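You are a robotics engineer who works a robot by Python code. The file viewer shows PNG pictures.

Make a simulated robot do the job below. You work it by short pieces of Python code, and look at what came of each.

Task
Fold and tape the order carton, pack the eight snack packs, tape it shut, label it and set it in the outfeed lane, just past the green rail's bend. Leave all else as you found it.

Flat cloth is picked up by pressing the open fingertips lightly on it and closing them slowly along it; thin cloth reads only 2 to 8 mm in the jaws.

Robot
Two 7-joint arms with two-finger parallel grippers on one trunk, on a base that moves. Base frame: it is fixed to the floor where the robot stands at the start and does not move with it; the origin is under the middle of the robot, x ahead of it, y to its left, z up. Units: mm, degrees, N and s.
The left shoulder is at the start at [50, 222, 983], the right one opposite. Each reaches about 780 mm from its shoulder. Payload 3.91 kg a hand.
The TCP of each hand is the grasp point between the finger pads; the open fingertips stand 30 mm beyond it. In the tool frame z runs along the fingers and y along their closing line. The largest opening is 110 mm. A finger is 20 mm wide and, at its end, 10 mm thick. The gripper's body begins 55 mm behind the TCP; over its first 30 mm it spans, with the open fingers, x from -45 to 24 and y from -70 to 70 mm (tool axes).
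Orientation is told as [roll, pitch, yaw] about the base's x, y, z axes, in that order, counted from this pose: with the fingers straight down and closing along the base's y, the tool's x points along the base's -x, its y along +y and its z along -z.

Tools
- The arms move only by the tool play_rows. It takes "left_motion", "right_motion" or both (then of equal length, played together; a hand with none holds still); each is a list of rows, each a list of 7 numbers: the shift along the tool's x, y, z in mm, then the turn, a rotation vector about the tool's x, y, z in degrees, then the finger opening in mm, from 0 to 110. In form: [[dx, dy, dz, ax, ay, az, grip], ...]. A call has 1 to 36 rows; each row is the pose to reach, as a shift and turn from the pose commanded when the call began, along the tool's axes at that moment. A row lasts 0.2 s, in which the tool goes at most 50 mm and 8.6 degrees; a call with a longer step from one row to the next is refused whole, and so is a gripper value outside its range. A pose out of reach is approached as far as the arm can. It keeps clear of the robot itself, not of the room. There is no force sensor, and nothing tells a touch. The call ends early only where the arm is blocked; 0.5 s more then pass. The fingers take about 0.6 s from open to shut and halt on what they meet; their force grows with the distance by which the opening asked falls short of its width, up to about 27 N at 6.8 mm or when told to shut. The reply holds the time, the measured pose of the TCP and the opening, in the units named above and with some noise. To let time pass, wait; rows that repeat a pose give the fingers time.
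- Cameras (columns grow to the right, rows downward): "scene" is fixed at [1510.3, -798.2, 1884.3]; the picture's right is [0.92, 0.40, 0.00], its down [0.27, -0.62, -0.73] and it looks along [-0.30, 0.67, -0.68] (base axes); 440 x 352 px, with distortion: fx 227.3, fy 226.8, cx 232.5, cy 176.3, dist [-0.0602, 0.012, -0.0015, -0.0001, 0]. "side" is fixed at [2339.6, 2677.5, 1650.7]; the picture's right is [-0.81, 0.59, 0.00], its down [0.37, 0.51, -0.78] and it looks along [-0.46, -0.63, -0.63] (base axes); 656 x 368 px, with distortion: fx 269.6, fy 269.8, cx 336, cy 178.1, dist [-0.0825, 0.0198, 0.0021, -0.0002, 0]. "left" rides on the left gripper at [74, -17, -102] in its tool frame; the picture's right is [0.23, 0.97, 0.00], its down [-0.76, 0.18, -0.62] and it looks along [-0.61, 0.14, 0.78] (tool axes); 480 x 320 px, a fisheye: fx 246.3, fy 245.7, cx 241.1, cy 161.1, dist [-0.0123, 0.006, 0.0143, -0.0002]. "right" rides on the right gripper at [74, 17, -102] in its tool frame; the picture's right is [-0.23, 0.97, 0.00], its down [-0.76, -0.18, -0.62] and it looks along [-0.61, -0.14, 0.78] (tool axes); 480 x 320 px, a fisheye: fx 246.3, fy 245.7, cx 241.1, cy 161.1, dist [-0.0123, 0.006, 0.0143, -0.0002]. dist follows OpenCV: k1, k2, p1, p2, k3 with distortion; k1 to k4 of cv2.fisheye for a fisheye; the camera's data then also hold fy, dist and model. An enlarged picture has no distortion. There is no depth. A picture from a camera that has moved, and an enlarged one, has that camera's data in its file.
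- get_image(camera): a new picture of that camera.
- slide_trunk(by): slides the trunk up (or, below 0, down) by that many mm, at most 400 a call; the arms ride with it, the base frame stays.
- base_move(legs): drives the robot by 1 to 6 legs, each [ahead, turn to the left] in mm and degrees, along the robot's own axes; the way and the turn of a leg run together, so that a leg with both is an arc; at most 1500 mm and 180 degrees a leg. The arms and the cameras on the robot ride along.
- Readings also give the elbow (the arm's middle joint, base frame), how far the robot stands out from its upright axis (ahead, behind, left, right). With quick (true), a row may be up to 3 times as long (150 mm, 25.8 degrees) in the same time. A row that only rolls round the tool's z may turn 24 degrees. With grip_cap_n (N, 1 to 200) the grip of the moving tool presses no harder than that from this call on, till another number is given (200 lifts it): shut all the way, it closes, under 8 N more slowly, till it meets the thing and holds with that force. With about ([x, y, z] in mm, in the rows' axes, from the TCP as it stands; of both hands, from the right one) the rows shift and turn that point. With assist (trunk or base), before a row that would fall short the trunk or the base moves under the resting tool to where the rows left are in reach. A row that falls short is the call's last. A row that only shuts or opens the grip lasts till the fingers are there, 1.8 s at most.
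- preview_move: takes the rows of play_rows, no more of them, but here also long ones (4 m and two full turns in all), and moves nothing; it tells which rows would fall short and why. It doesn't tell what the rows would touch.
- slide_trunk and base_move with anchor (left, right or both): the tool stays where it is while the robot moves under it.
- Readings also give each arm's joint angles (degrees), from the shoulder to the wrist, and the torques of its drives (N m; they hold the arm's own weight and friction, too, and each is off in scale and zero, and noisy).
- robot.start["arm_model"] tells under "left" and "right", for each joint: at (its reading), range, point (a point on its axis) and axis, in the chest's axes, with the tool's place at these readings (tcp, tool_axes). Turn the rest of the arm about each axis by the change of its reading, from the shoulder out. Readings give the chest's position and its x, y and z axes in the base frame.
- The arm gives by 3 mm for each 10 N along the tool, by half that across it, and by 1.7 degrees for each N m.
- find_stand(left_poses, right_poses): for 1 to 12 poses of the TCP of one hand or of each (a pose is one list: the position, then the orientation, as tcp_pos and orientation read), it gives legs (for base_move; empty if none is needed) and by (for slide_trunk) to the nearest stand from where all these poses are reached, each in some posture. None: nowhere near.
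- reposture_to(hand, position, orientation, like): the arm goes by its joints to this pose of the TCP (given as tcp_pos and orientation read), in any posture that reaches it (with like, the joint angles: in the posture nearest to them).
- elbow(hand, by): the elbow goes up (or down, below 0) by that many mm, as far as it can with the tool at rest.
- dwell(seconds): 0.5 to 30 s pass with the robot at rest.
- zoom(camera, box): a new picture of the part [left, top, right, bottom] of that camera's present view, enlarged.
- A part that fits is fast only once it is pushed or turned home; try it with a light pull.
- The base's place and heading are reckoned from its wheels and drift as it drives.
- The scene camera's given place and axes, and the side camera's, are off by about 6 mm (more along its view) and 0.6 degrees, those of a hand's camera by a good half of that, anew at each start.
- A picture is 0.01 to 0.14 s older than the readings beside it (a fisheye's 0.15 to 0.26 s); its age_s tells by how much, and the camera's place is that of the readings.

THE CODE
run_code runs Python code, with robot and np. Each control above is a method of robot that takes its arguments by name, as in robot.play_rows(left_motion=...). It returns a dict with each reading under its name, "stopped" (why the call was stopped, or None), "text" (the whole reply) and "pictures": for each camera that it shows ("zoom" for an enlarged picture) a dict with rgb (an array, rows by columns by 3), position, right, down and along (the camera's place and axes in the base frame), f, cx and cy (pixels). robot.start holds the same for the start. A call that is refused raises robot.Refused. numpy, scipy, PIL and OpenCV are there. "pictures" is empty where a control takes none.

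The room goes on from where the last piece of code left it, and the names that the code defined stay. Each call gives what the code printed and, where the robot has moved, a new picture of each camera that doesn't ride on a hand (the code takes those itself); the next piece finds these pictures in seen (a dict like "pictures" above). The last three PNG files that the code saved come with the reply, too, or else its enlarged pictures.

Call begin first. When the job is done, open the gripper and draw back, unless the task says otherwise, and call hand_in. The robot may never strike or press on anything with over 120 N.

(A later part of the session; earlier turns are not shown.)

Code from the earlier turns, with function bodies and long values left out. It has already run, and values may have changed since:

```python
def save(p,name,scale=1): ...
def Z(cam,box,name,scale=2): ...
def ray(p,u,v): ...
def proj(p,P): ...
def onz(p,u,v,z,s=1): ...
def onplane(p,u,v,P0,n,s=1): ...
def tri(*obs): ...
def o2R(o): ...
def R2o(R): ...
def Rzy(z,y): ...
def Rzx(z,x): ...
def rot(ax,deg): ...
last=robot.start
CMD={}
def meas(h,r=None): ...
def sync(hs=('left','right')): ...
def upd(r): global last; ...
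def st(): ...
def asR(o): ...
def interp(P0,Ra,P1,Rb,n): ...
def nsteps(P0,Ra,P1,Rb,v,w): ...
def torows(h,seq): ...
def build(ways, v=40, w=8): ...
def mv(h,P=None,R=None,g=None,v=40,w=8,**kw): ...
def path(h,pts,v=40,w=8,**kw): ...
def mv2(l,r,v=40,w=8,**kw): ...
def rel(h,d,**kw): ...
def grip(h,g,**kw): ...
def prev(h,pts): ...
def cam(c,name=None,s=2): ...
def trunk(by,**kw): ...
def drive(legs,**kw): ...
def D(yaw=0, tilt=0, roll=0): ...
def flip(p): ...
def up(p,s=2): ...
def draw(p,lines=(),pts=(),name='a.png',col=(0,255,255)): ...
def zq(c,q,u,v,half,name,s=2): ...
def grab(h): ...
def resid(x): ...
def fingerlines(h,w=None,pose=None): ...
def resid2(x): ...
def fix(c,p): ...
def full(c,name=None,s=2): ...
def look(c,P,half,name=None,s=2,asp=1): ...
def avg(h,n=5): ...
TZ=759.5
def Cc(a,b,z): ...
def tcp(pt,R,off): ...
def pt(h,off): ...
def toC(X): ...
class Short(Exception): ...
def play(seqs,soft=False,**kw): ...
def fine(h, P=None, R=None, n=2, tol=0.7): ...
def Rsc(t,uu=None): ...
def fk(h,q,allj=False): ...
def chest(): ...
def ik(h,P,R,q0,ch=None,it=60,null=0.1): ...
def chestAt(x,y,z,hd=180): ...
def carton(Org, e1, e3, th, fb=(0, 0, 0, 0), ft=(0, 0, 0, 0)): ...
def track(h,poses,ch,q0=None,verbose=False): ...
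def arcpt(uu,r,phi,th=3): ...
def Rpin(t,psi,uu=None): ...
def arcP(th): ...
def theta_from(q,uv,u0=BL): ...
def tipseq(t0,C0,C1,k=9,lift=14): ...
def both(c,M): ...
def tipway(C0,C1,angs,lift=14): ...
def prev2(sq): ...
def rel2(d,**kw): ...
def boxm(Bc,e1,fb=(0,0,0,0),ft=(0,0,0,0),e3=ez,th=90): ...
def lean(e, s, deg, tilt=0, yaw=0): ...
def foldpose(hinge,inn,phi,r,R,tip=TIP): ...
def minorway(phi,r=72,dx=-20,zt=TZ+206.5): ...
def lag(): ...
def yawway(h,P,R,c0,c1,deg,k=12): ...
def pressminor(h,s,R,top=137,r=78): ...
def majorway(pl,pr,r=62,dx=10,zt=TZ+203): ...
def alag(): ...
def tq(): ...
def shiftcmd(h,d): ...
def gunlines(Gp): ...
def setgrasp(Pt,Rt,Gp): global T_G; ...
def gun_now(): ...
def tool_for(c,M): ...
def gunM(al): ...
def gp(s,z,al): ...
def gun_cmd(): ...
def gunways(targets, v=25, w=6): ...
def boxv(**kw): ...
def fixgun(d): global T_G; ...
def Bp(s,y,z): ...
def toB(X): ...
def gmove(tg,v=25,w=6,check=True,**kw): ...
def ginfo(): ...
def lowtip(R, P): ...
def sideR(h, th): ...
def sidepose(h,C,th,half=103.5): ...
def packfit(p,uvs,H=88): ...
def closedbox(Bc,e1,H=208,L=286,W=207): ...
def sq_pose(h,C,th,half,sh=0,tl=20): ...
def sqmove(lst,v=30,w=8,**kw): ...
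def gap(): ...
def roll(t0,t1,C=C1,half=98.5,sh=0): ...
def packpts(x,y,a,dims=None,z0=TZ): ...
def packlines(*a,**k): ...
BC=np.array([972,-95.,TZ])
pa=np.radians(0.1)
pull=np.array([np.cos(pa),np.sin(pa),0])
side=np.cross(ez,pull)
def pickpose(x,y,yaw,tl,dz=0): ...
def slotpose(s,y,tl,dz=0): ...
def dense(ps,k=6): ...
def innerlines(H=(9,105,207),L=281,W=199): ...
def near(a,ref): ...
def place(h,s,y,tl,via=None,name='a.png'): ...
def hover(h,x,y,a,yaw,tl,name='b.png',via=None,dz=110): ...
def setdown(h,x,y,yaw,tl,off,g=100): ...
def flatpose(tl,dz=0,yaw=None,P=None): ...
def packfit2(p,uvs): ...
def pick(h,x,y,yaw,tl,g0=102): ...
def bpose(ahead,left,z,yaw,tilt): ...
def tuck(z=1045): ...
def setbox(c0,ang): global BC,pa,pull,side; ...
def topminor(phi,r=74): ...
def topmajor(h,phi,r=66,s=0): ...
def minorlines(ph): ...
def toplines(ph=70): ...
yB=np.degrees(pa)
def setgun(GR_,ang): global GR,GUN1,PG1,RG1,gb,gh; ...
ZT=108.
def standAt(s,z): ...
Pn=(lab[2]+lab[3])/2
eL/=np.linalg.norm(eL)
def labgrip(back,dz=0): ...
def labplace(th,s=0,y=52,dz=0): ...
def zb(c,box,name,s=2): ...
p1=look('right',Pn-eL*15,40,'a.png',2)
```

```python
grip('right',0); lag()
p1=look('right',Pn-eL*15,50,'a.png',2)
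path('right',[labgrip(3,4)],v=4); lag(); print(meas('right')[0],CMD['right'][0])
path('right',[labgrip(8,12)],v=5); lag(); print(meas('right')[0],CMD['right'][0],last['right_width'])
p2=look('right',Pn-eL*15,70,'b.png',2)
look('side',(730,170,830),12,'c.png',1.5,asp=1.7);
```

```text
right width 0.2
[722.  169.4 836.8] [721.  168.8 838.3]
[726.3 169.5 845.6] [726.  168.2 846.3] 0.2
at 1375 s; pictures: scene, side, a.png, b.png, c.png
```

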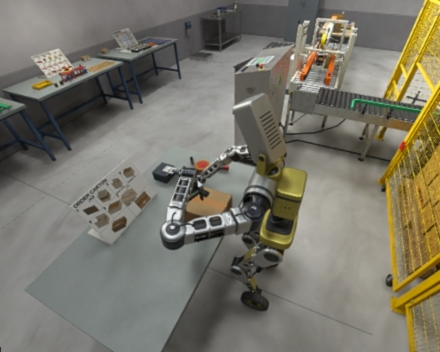

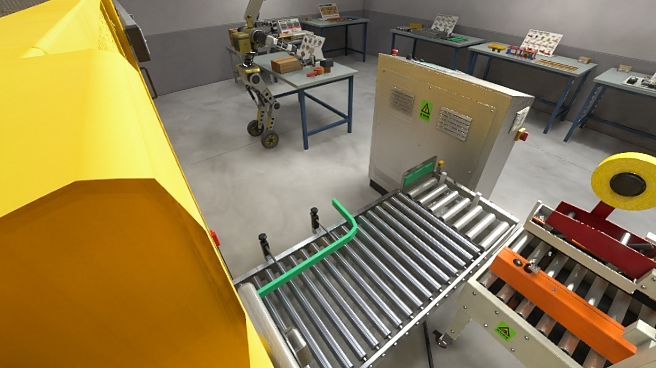

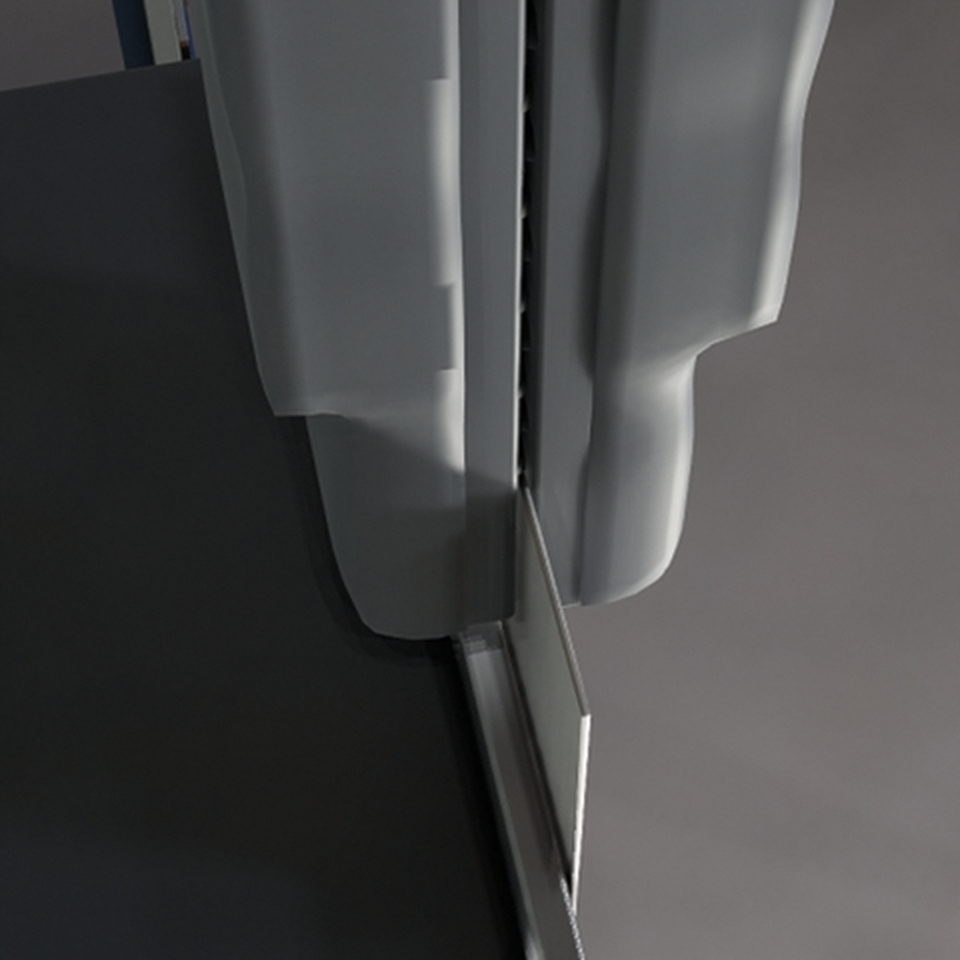

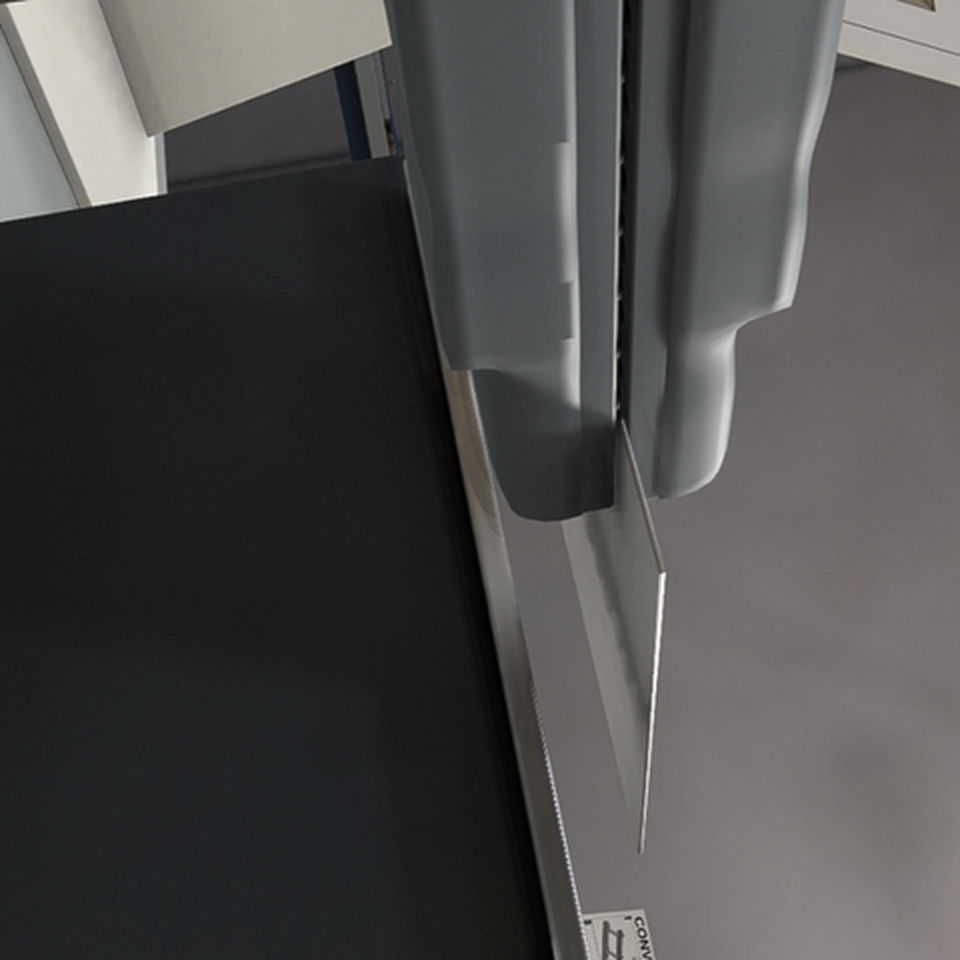

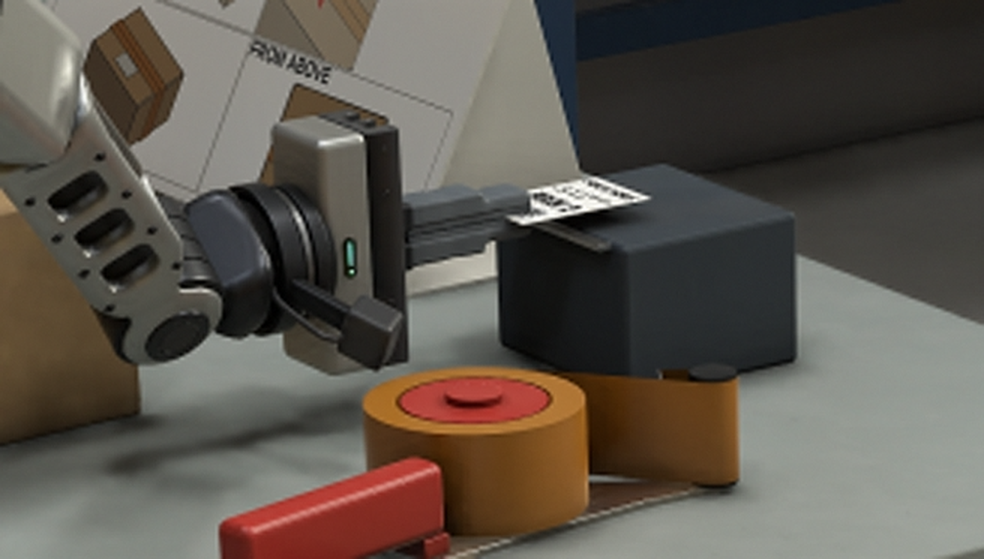

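```python
path('right',[labgrip(20,60),labgrip(40,140)],v=25); lag(); st()
bx,by,hd=last['robot x, y, heading']; f=np.array([np.cos(np.radians(hd)),np.sin(np.radians(hd))])
def pin(s,y,dz,yaw=-90,tilt=0):
    R=D(yB+yaw,tilt); return (Bp(s,y,ZT+dz)-R@[0,0,30],R)
for back in (40,80,120,160):
  for cz in (1162,1200):
    b=np.array([bx,by])-f*back; ch=chestAt(b[0],b[1],cz,hd)
    sh=np.array([*(-f*back),cz-1162])
    P,R=labplace(22,0,56,0)
    r=track('right',dense([(CMD['right'][0]+sh,CMD['right'][1]),labplace(22,0,56,60),(P,R),(P+pull*40,R),(P+pull*40+[0,0,80],R)],5),ch)
    ls=[track('left',dense([(CMD['left'][0]+sh,CMD['left'][1]),pin(-25,56,80,yw),pin(-25,56,0,yw),pin(30,56,0,yw)],5),ch)[0] for yw in (-60,-90)]
    print(back,cz,r[0],np.round(r[1][10]),ls)
```

```text
left [1019.  -176.9 1020.5] [  0.   -3.1 152.6] w 99.8 q [ 97.8  44.2 -89.2 120.9  95.4 -90.7  54.4] elb [1087.9 -465.1 1193.7]
right [757.5 164.1 972.7] [-89.7   0.  -98.2] w 0.2 q [  77.7   33.2 -108.3   84.3  -23.5  -61.3   29.4] elb [1126.6  320.  1103.3]
t 1376.9 base [1396.8, -72.0, 175.2] chest [1396.3, -74.0, 1162.9] trunk [-403.0, 79.0] out [688.0, 293.0, 474.0, 440.0]
40 1162 [0.  4.4] [  4.  15. -56. 125. -44. -76. -34.] [array([ 0. , 22.8]), array([ 0. , 22.8])]
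40 1200 [0.  8.6] [  7.  19. -61. 120. -46. -75. -24.] [array([ 0. , 22.8]), array([ 0. , 22.8])]
80 1162 [0.  9.4] [ 20.  20. -62. 120. -35. -81. -25.] [array([ 0. , 20.4]), array([ 0. , 20.4])]
80 1200 [ 0.  13.3] [ 20.  22. -66. 114. -37. -77. -18.] [array([ 0. , 19.3]), array([ 0. , 19.3])]
120 1162 [ 0.  15.3] [ 35.  23. -71. 114. -25. -82. -15.] [array([ 0. , 12.9]), array([ 0. , 12.9])]
120 1200 [ 0. 19.] [ 32.  23. -72. 108. -29. -77. -11.] [array([ 0. , 10.7]), array([ 0. , 10.7])]
160 1162 [ 0. 22.] [ 45.  24. -77. 106. -18. -79.  -9.] [array([25.8,  1.6]), array([25.9,  1.6])]
160 1200 [ 0.  25.5] [ 40.  23. -77. 101. -23. -74.  -6.] [array([33.9,  0. ]), array([34.,  0.])]
at 1377 s; pictures: scene, side
```

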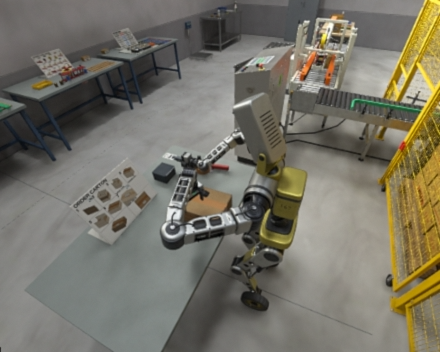

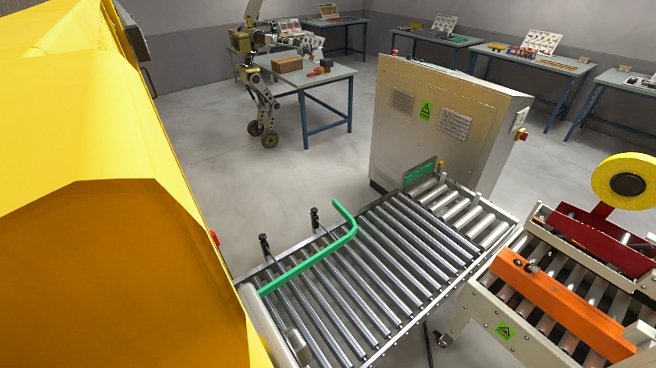

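```python
trunk(15); drive([[-100,0]]); st()
mv('left',Bp(40,-60,ZT+190),D(yB-60,0),100); st()
pA=full('left','a.png',2)
pz=look('left',Bp(0,4,ZT),125,'b.png',2)
print(proj(pz,[Bp(s,y,ZT) for s in(-142,144) for y in(-99,108)]))
```

```text
[1496.4, -78.8, 175.0]
left [1117.4 -184.6 1034.9] [  0.   -3.1 152.7] w 99.8 q [ 98.2  44.2 -88.9 120.8  96.1 -91.1  54.4] elb [1188.8 -473.5 1207.3]
right [858.1 156.5 988.4] [-89.8   0.  -98.2] w 0.2 q [  78.    33.4 -108.1   84.6  -23.2  -61.2   28.9] elb [1229.7  316.2 1114.4]
t 1379.2 base [1496.4, -78.8, 175.0] chest [1497.4, -80.7, 1174.9] trunk [-416.0, 67.0] out [688.0, 293.0, 474.0, 441.0]
left [1035.  -107.7 1056.2] [ -0.3   0.2 114.4] w 99.8 q [ 97.5  23.1 -86.5  89.4  97.2 -96.6   6.4] elb [1140.3 -371.3 1211.1]
right [858.4 156.2 988.1] [-89.7   0.  -98.2] w 0.2 q [  78.    33.4 -108.1   84.7  -23.1  -61.3   28.9] elb [1228.5  313.4 1114.1]
t 1380.7 base [1496.9, -78.8, 175.0] chest [1497.6, -80.7, 1174.8] trunk [-416.0, 67.0] out [688.0, 293.0, 381.0, 441.0]
[[  68.4  415.5]
 [ 385.3  192. ]
 [ 596.8 1007.1]
 [ 872.4  506.8]]
at 1381 s; pictures: scene, side, a.png, b.png
```

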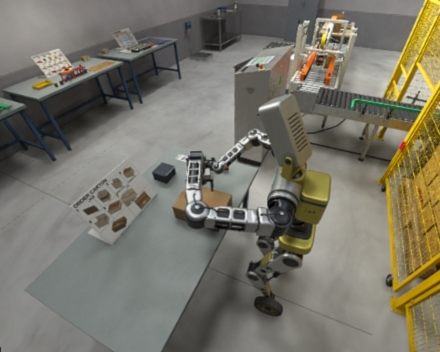

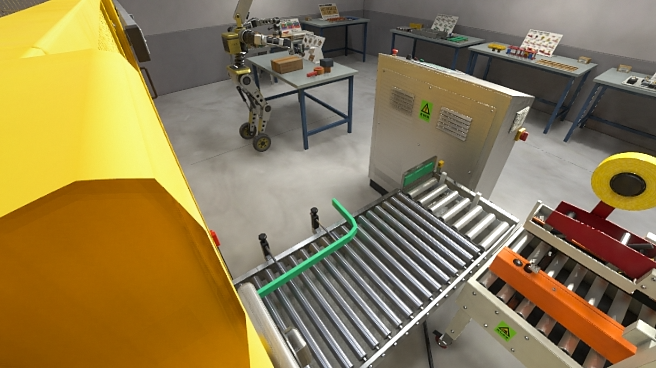

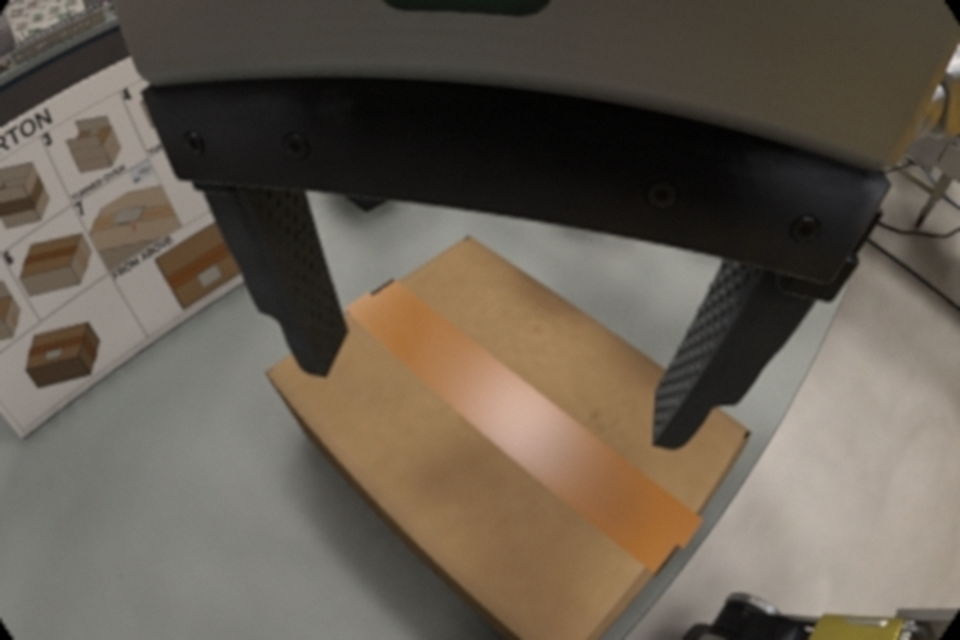

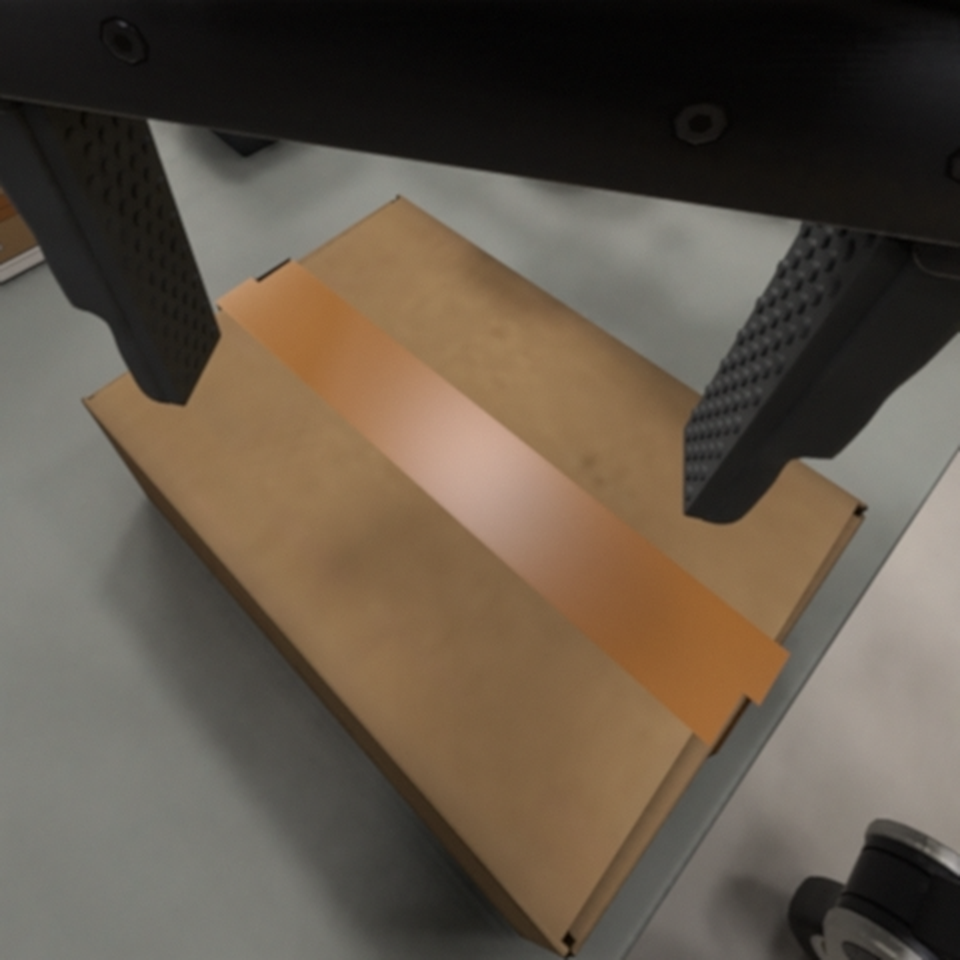

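```python
print(ZT,TZ,BC)
for nm,uv,z in [('far-left',(82,401),105),('far-right',(399,195),105),('near-right',(867,510),105),('near-left',(568,957),105),
  ('tapeR far',(297,261),109),('tapeR mid',(540,455),109),('tapeR near',(790,654),109),('tapeL far',(218,303),109),('tapeL mid',(450,514),109),('tapeL near',(707,744),109)]:
    print(nm,np.round(toB(onz(pz,*uv,TZ+z)),1))
# label in tool frame from p2 (taken at lift)
P_,R_=meas('right')
pr=look('right',P_+R_@[0,0,50],70,'a.png',2)
print(proj(pr,[P_+R_@[x,0,z] for x,z in((25,13),(25,91),(-25,91))]))
```

```text
108.0 759.5 [1001.   -44.6  759.5]
far-left [-146.7  -90.3  105. ]
far-right [-136.6  114.1  105. ]
near-right [143.4 107.3 105. ]
near-left [132.2 -95.6 105. ]
tapeR far [-137.5   35.3  109. ]
tapeR mid [ 27.3  31.3 109. ]
tapeR near [143.4  28.7 109. ]
tapeL far [-144.9  -11.8  109. ]
tapeL mid [ 16.1 -16.1 109. ]
tapeL near [135.  -18.3 109. ]
[[546.7 496.7]
 [525.  785.9]
 [437.6 421.3]]
at 1381 s; pictures: a.png
```

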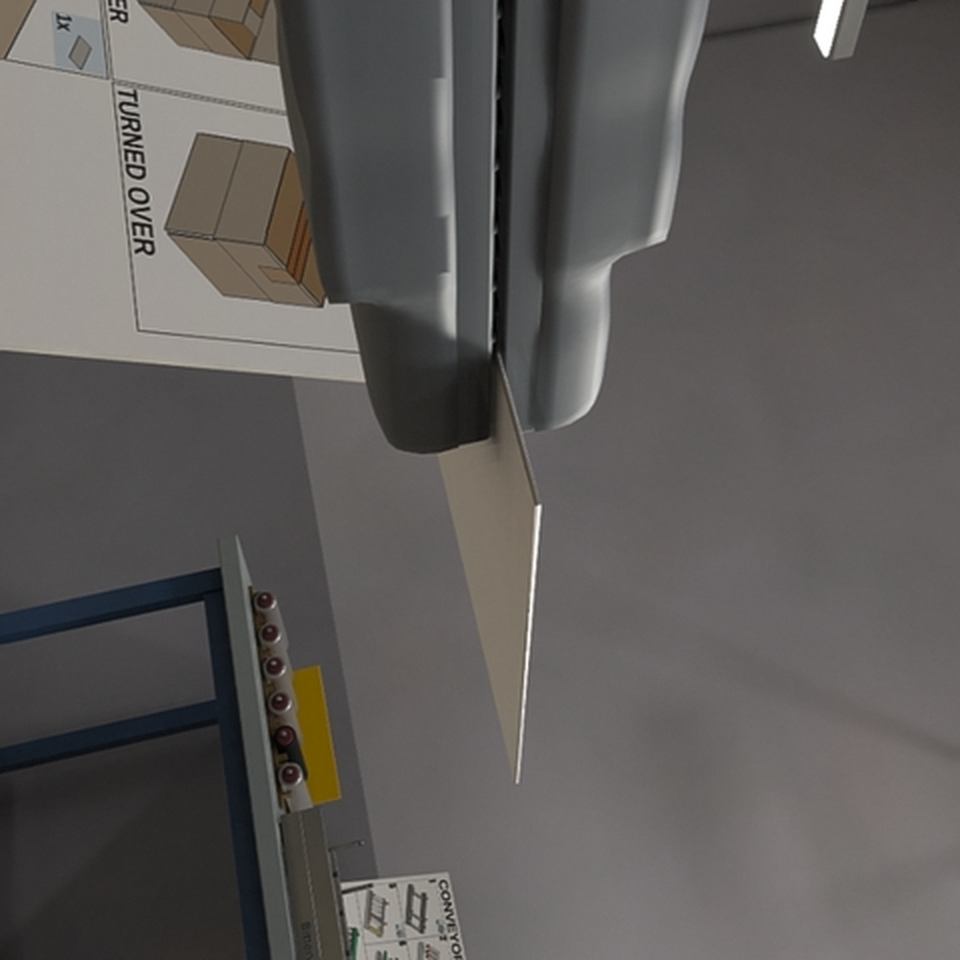

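```python
print(pull,side,pa,yB)
c=Bp(-2.5,10,0); yB=-6.5
print(c)
```

```text
[ 1.  -0.1  0. ] [ 0.1  1.  -0. ] -0.09093071647438342 -5.209946282082875
[999.4 -34.4 759.5]
at 1381 s; pictures: none, as the robot has not moved
```

```python
setbox(c,yB); ZT=108.5
print(track('left',dense([CMD['left'][:2],pin(-40,-70,110,-90,20)],5),chest())[0])
mv('left',*pin(-40,-70,110,-90,20),100)
Pp,Rp=labplace(22,0,52,40)
pts=[CMD['right'][:2],(Bp(0,130,ZT+130),Rp),(Pp+[0,0,40],Rp),(Pp,Rp)]
print(track('right',dense(pts,6),chest())[0])
path('right',pts[1:],v=30,w=6); st(); lag()
pz=look('left',Bp(0,50,ZT+20),80,'a.png',2)
look('side',Bp(30,50,ZT+30),25,'b.png',1.5,asp=1.7)
pr=look('right',Bp(0,50,ZT+20),110,'c.png',2)
```

```text
[ 0.  23.9]
[ 0.  18.6]
left [ 950.4 -111.6 1005.4] [  0.1 -20.   83.6] w 99.8 q [ 85.9  25.2 -80.6  70.9  98.4 -82.1 -46.6] elb [1141.4 -385.4 1159.6]
right [1050.5   12.4  942.6] [-67.9   0.1 -96.4] w 0.2 q [  74.9   23.6 -109.8  120.1   -0.7  -96.8   18.5] elb [1208.8  268.3 1093.9]
t 1385.6 base [1496.9, -78.8, 175.0] chest [1498.0, -80.7, 1173.0] trunk [-416.0, 67.0] out [608.0, 293.0, 399.0, 387.0]
at 1386 s; pictures: scene, side, a.png, b.png, c.png
```

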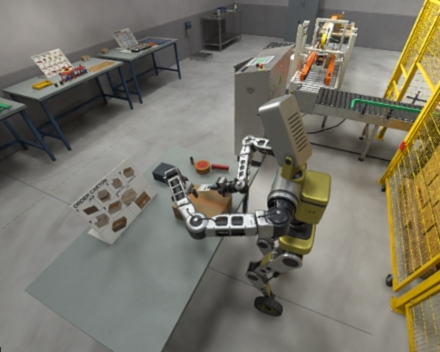

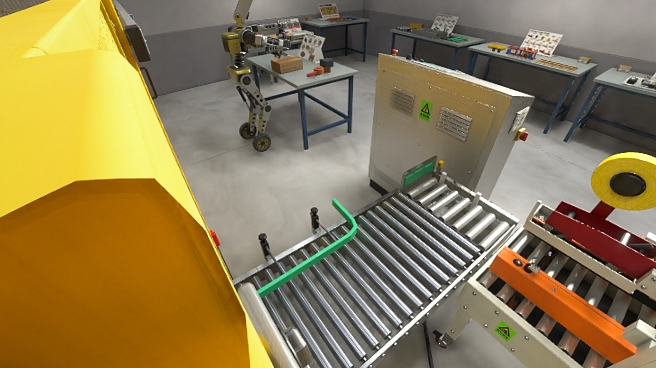

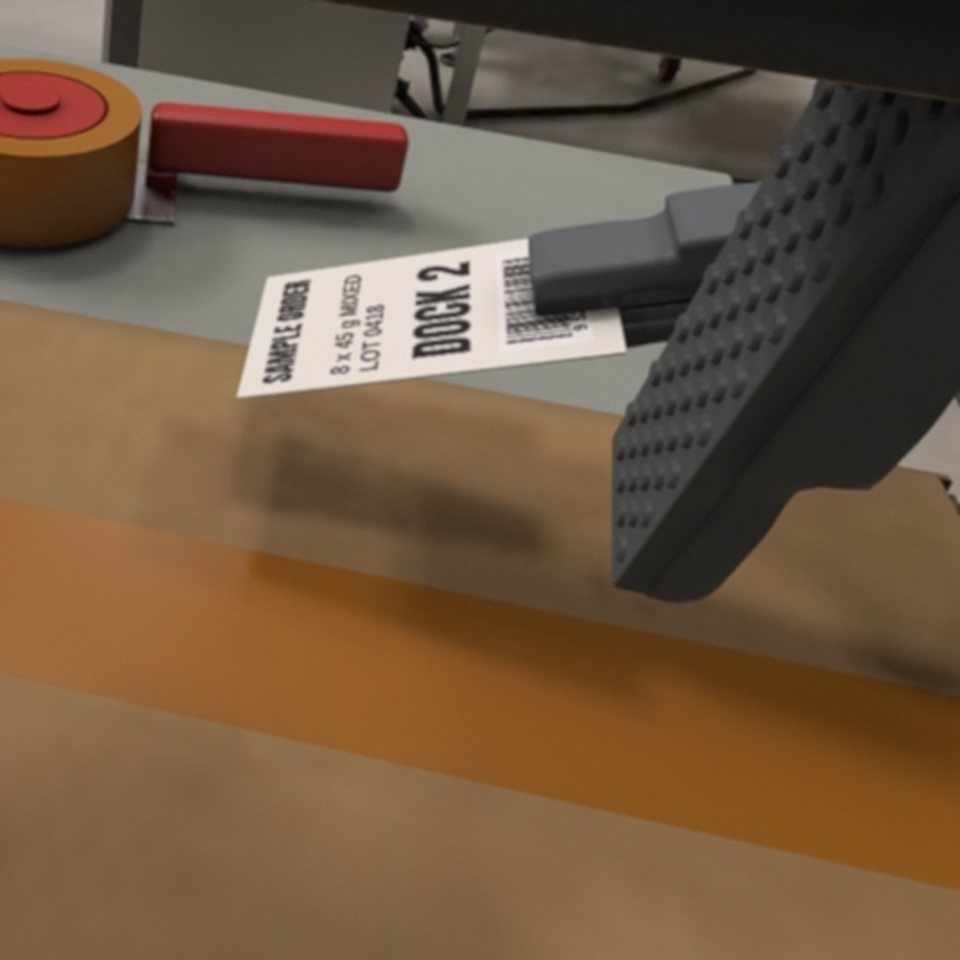

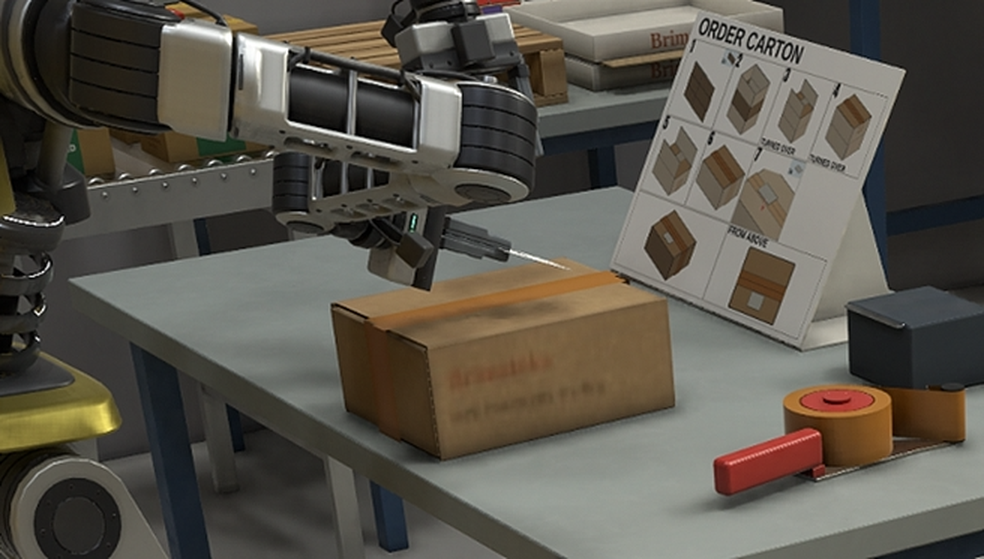

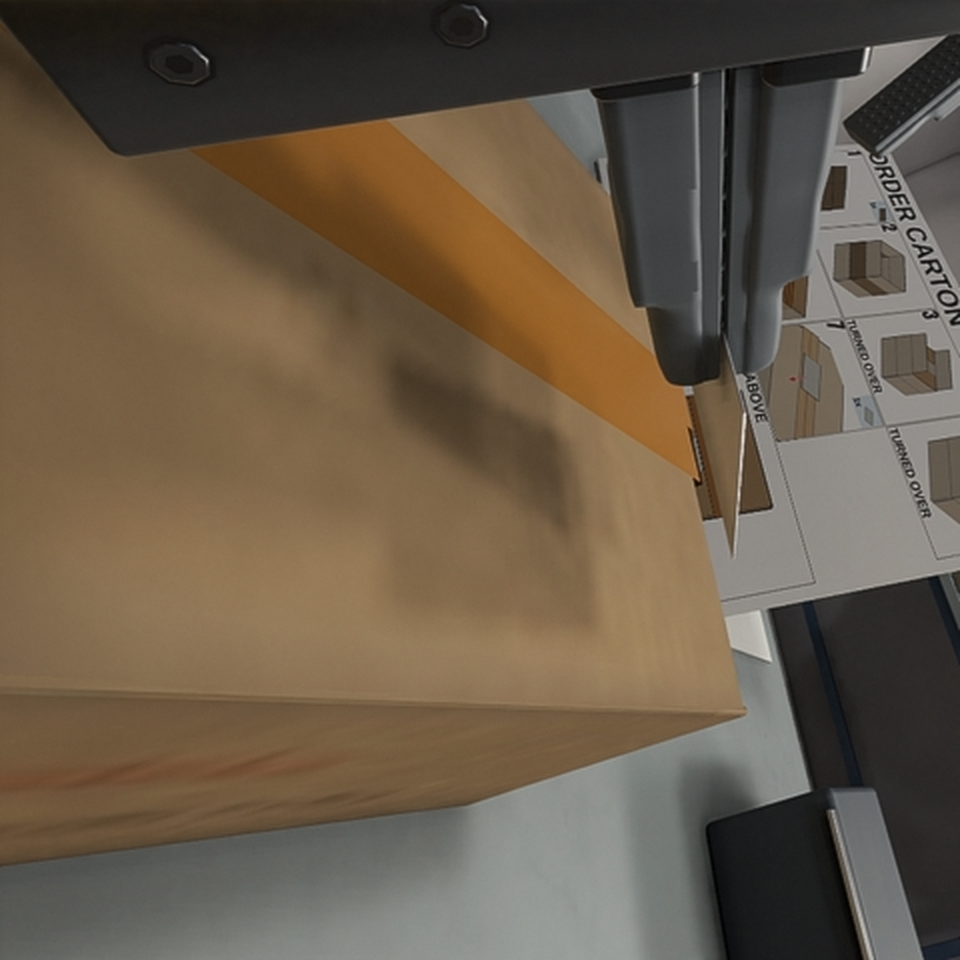

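```python
for nm,uv in [('tapeR',(192,150)),('tapeR',(450,320)),('tapeR far',(697,481)),('tapeL',(388,120)),('tapeL',(640,342)),('edge',(10,680)),('edge',(400,697)),('corner',(745,710))]:
    print('R',nm,np.round(toB(onz(pr,*uv,TZ+(ZT if 'tape' in nm else 107))),1))
for nm,uv in [('tapeR',(0,497)),('tapeR',(480,595)),('tapeR',(958,695)),('tapeL',(0,674)),('tapeL',(480,779)),('tapeL',(958,888)),('edge',(0,302)),('edge',(600,411)),('corner',(945,477))]:
    print('L',nm,np.round(toB(onz(pz,*uv,TZ+(ZT if 'tape' in nm else 107))),1))
P_,R_=meas('right')
for uv in [(238,396),(268,277),(626,351)]:
    o,d=ray(pz,*uv); n=R_[:,1]; X=o+d*((P_-o)@n)/(d@n); print('label',np.round(toB(X),1),np.round(R_.T@(X-P_),1))
```

```text
R tapeR [ 76.9  17.3 108.5]
R tapeR [  7.4  16.8 108.5]
R tapeR far [-146.    14.8  108.5]
R tapeL [ 30.6 -32.2 108.5]
R tapeL [-114.4  -34.1  108.5]
R edge [ 80.9  97.8 107. ]
R edge [ 21.3  96.7 107. ]
R corner [-147.4   93.   107. ]
L tapeR [-90.2  20.1 108.5]
L tapeR [ 19.4  22.3 108.5]
L tapeR [118.3  23.6 108.5]
L tapeL [-74.8 -26.8 108.5]
L tapeL [ 18.8 -24.5 108.5]
L tapeL [103.4 -23.4 108.5]
L edge [-115.4   96.9  107. ]
L edge [ 52.8 100.8 107. ]
L corner [140.5 101.4 107. ]
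label [-39.7  23.7 148.4] [-28.6   0.   92. ]
label [-39.7  71.3 148.6] [19.1 -0.  91.9]
label [ 31.7  23.8 177.4] [-28.5  -0.   15. ]
at 1386 s; pictures: none, as the robot has not moved
```

```python
yB=-5.8; setbox(Bp(-1,-3,0),yB)
path('right',[labplace(22,0,52,11)],v=12); fine('right',labplace(22,0,52,11)[0]); lag()
pz=look('left',Bp(0,50,ZT+10),60,'a.png',2)
look('side',Bp(50,50,ZT+20),14,'b.png',1.5,asp=1.7)
pr=look('right',Bp(0,50,ZT+10),110,'c.png',2)
```

```text
at 1388 s; pictures: scene, side, a.png, b.png, c.png
```

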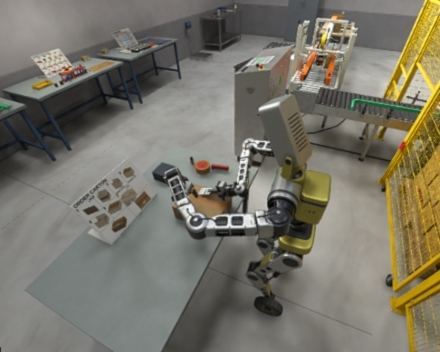

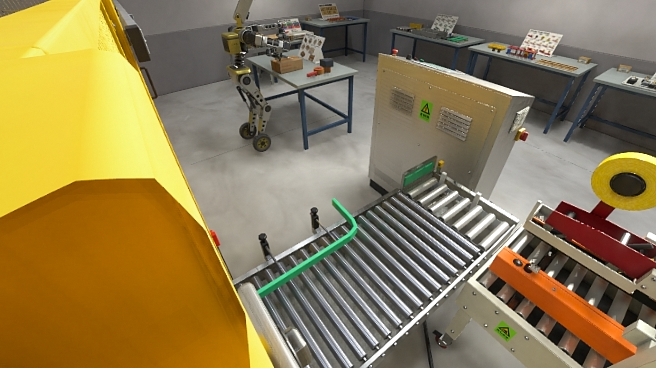

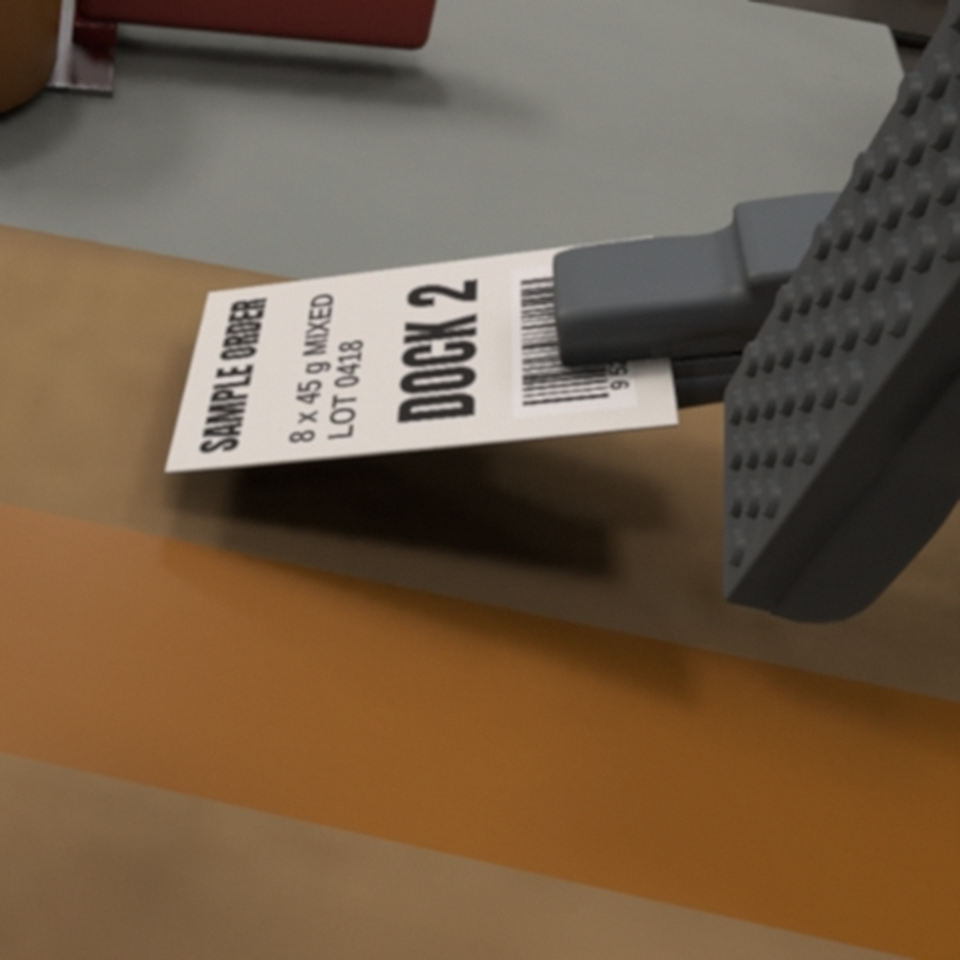

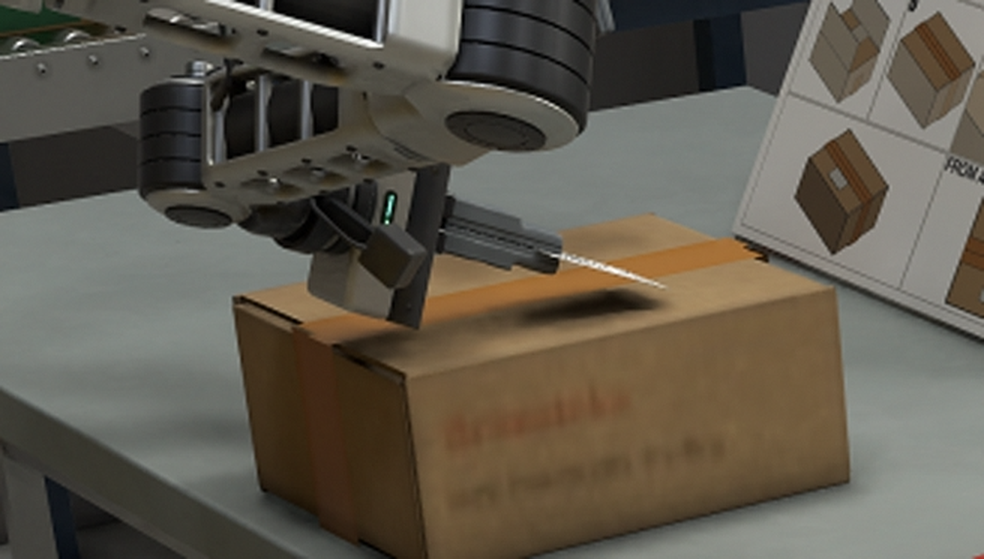

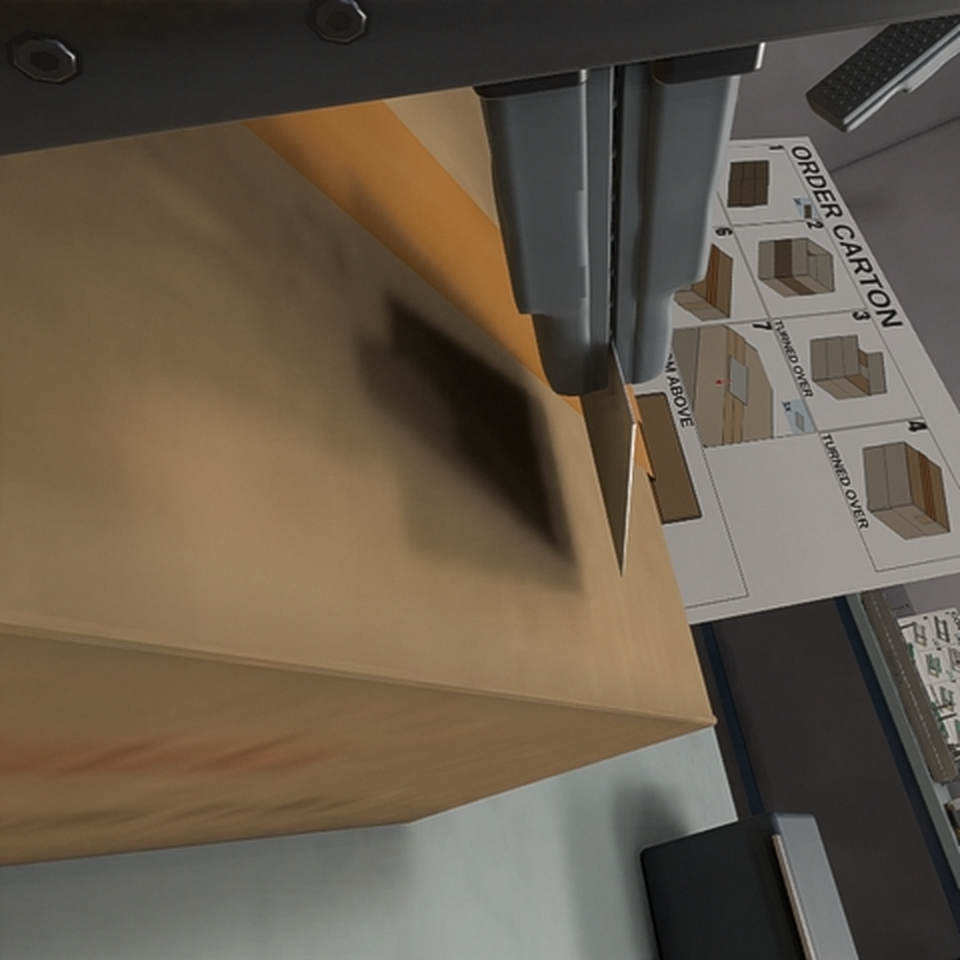

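```python
for nm,uv in [('tapeR',(245,123)),('tapeR',(560,396)),('tapeL',(382,100)),('edge',(10,625)),('corner',(716,720))]:
    print('R',nm,np.round(toB(onz(pr,*uv,TZ+(ZT if 'tape' in nm else 107))),1))
path('right',[labplace(22,0,51,1.5)],v=5); fine('right',labplace(22,0,51,1.5)[0]); lag()
print(toB(pt('right',[0,0,91])))
pz=look('left',Bp(0,50,ZT+10),60,'a.png',2)
pr=look('right',Bp(-30,60,ZT+5),50,'c.png',2)
```

```text
R tapeR [ 67.9  20.1 108.5]
R tapeR [-57.5  20.  108.5]
R tapeL [ 23.9 -27.2 108.5]
R edge [ 89.9  99.5 107. ]
R corner [-138.8   96.9  107. ]
[-39.8  50.5 110.9]
at 1390 s; pictures: scene, side, a.png, c.png
```

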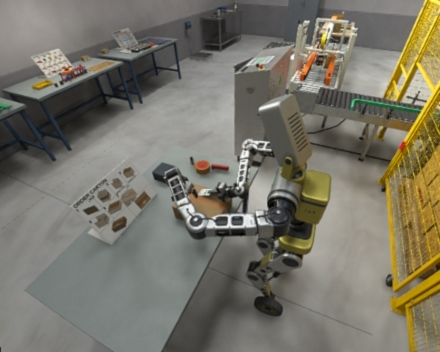

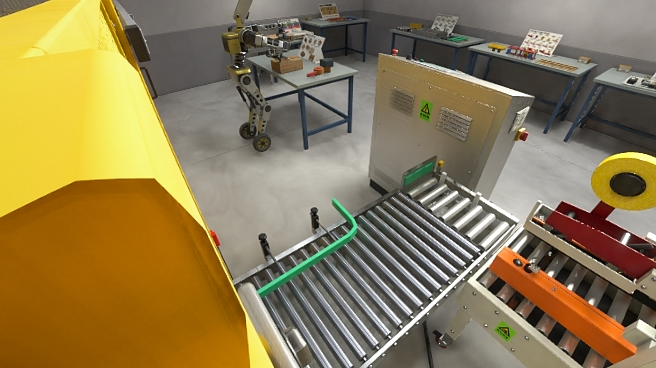

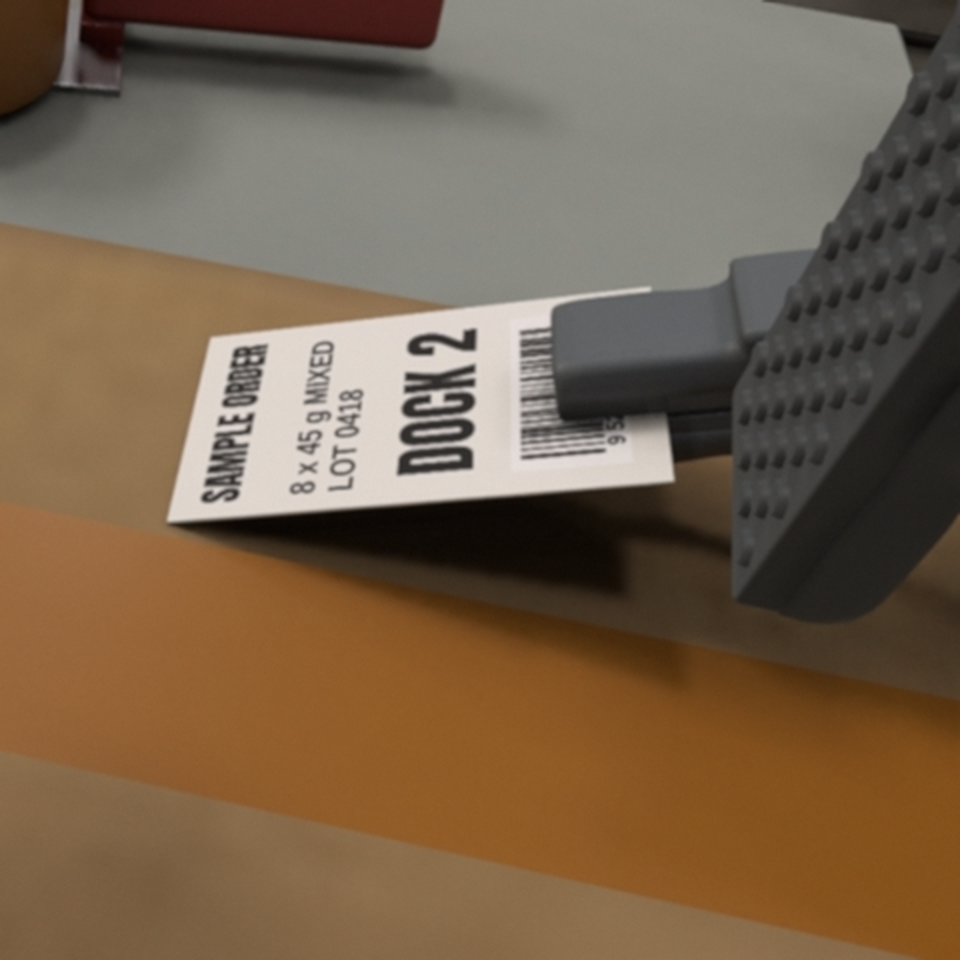

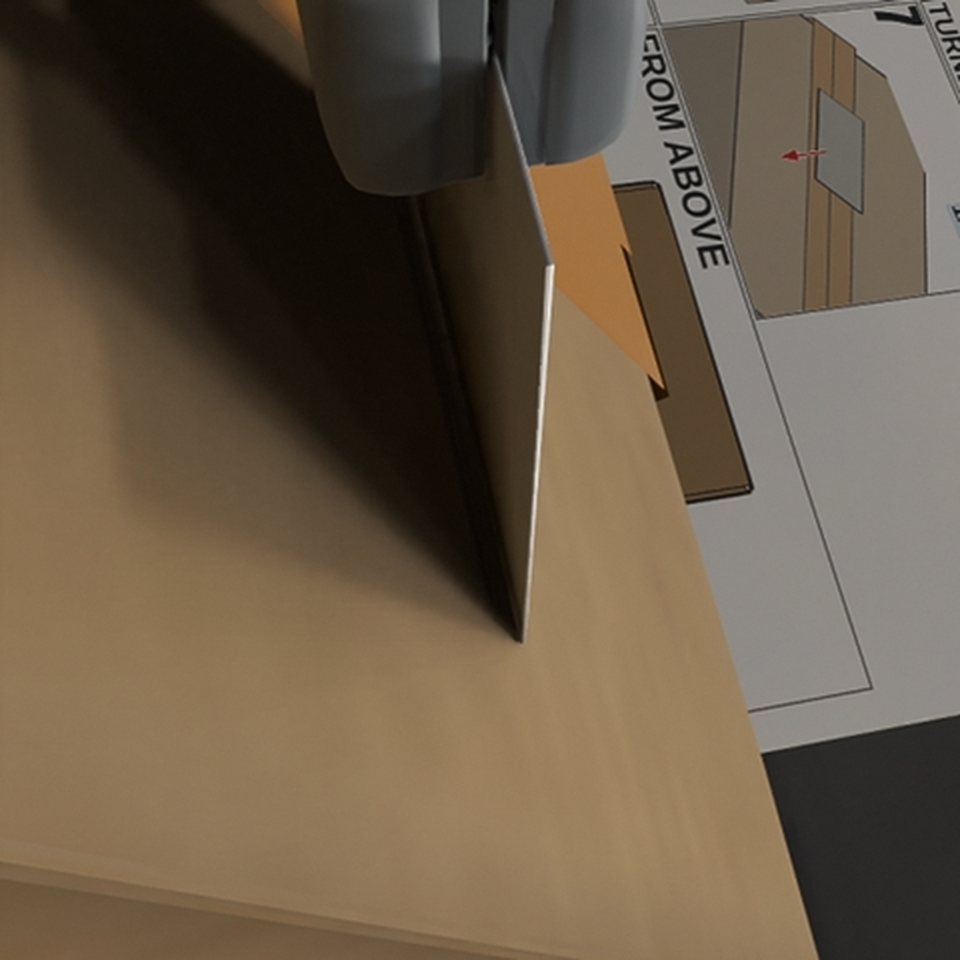

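```python
grip('left',0)
path('left',[pin(-36,51,45,-90,10)+(0,),pin(-36,51,18,-90,10)+(0,)],v=20); fine('left',pin(-36,51,18,-90,10)[0])
play({'right':[(CMD['right'][0],CMD['right'][1],g) for g in (4,8,12,16,16)]}); print(last['right_width'])
print(toB(pt('left',[0,0,30])))
pz=look('left',Bp(0,50,ZT+10),80,'a.png',2)
look('side',Bp(20,50,ZT+20),14,'b.png',1.5,asp=1.7)
pr=look('right',Bp(-30,60,ZT+5),60,'c.png',2)
```

```text
left width 0.0
16.1
[-35.7  50.4 126.7]
at 1396 s; pictures: scene, side, a.png, b.png, c.png
```

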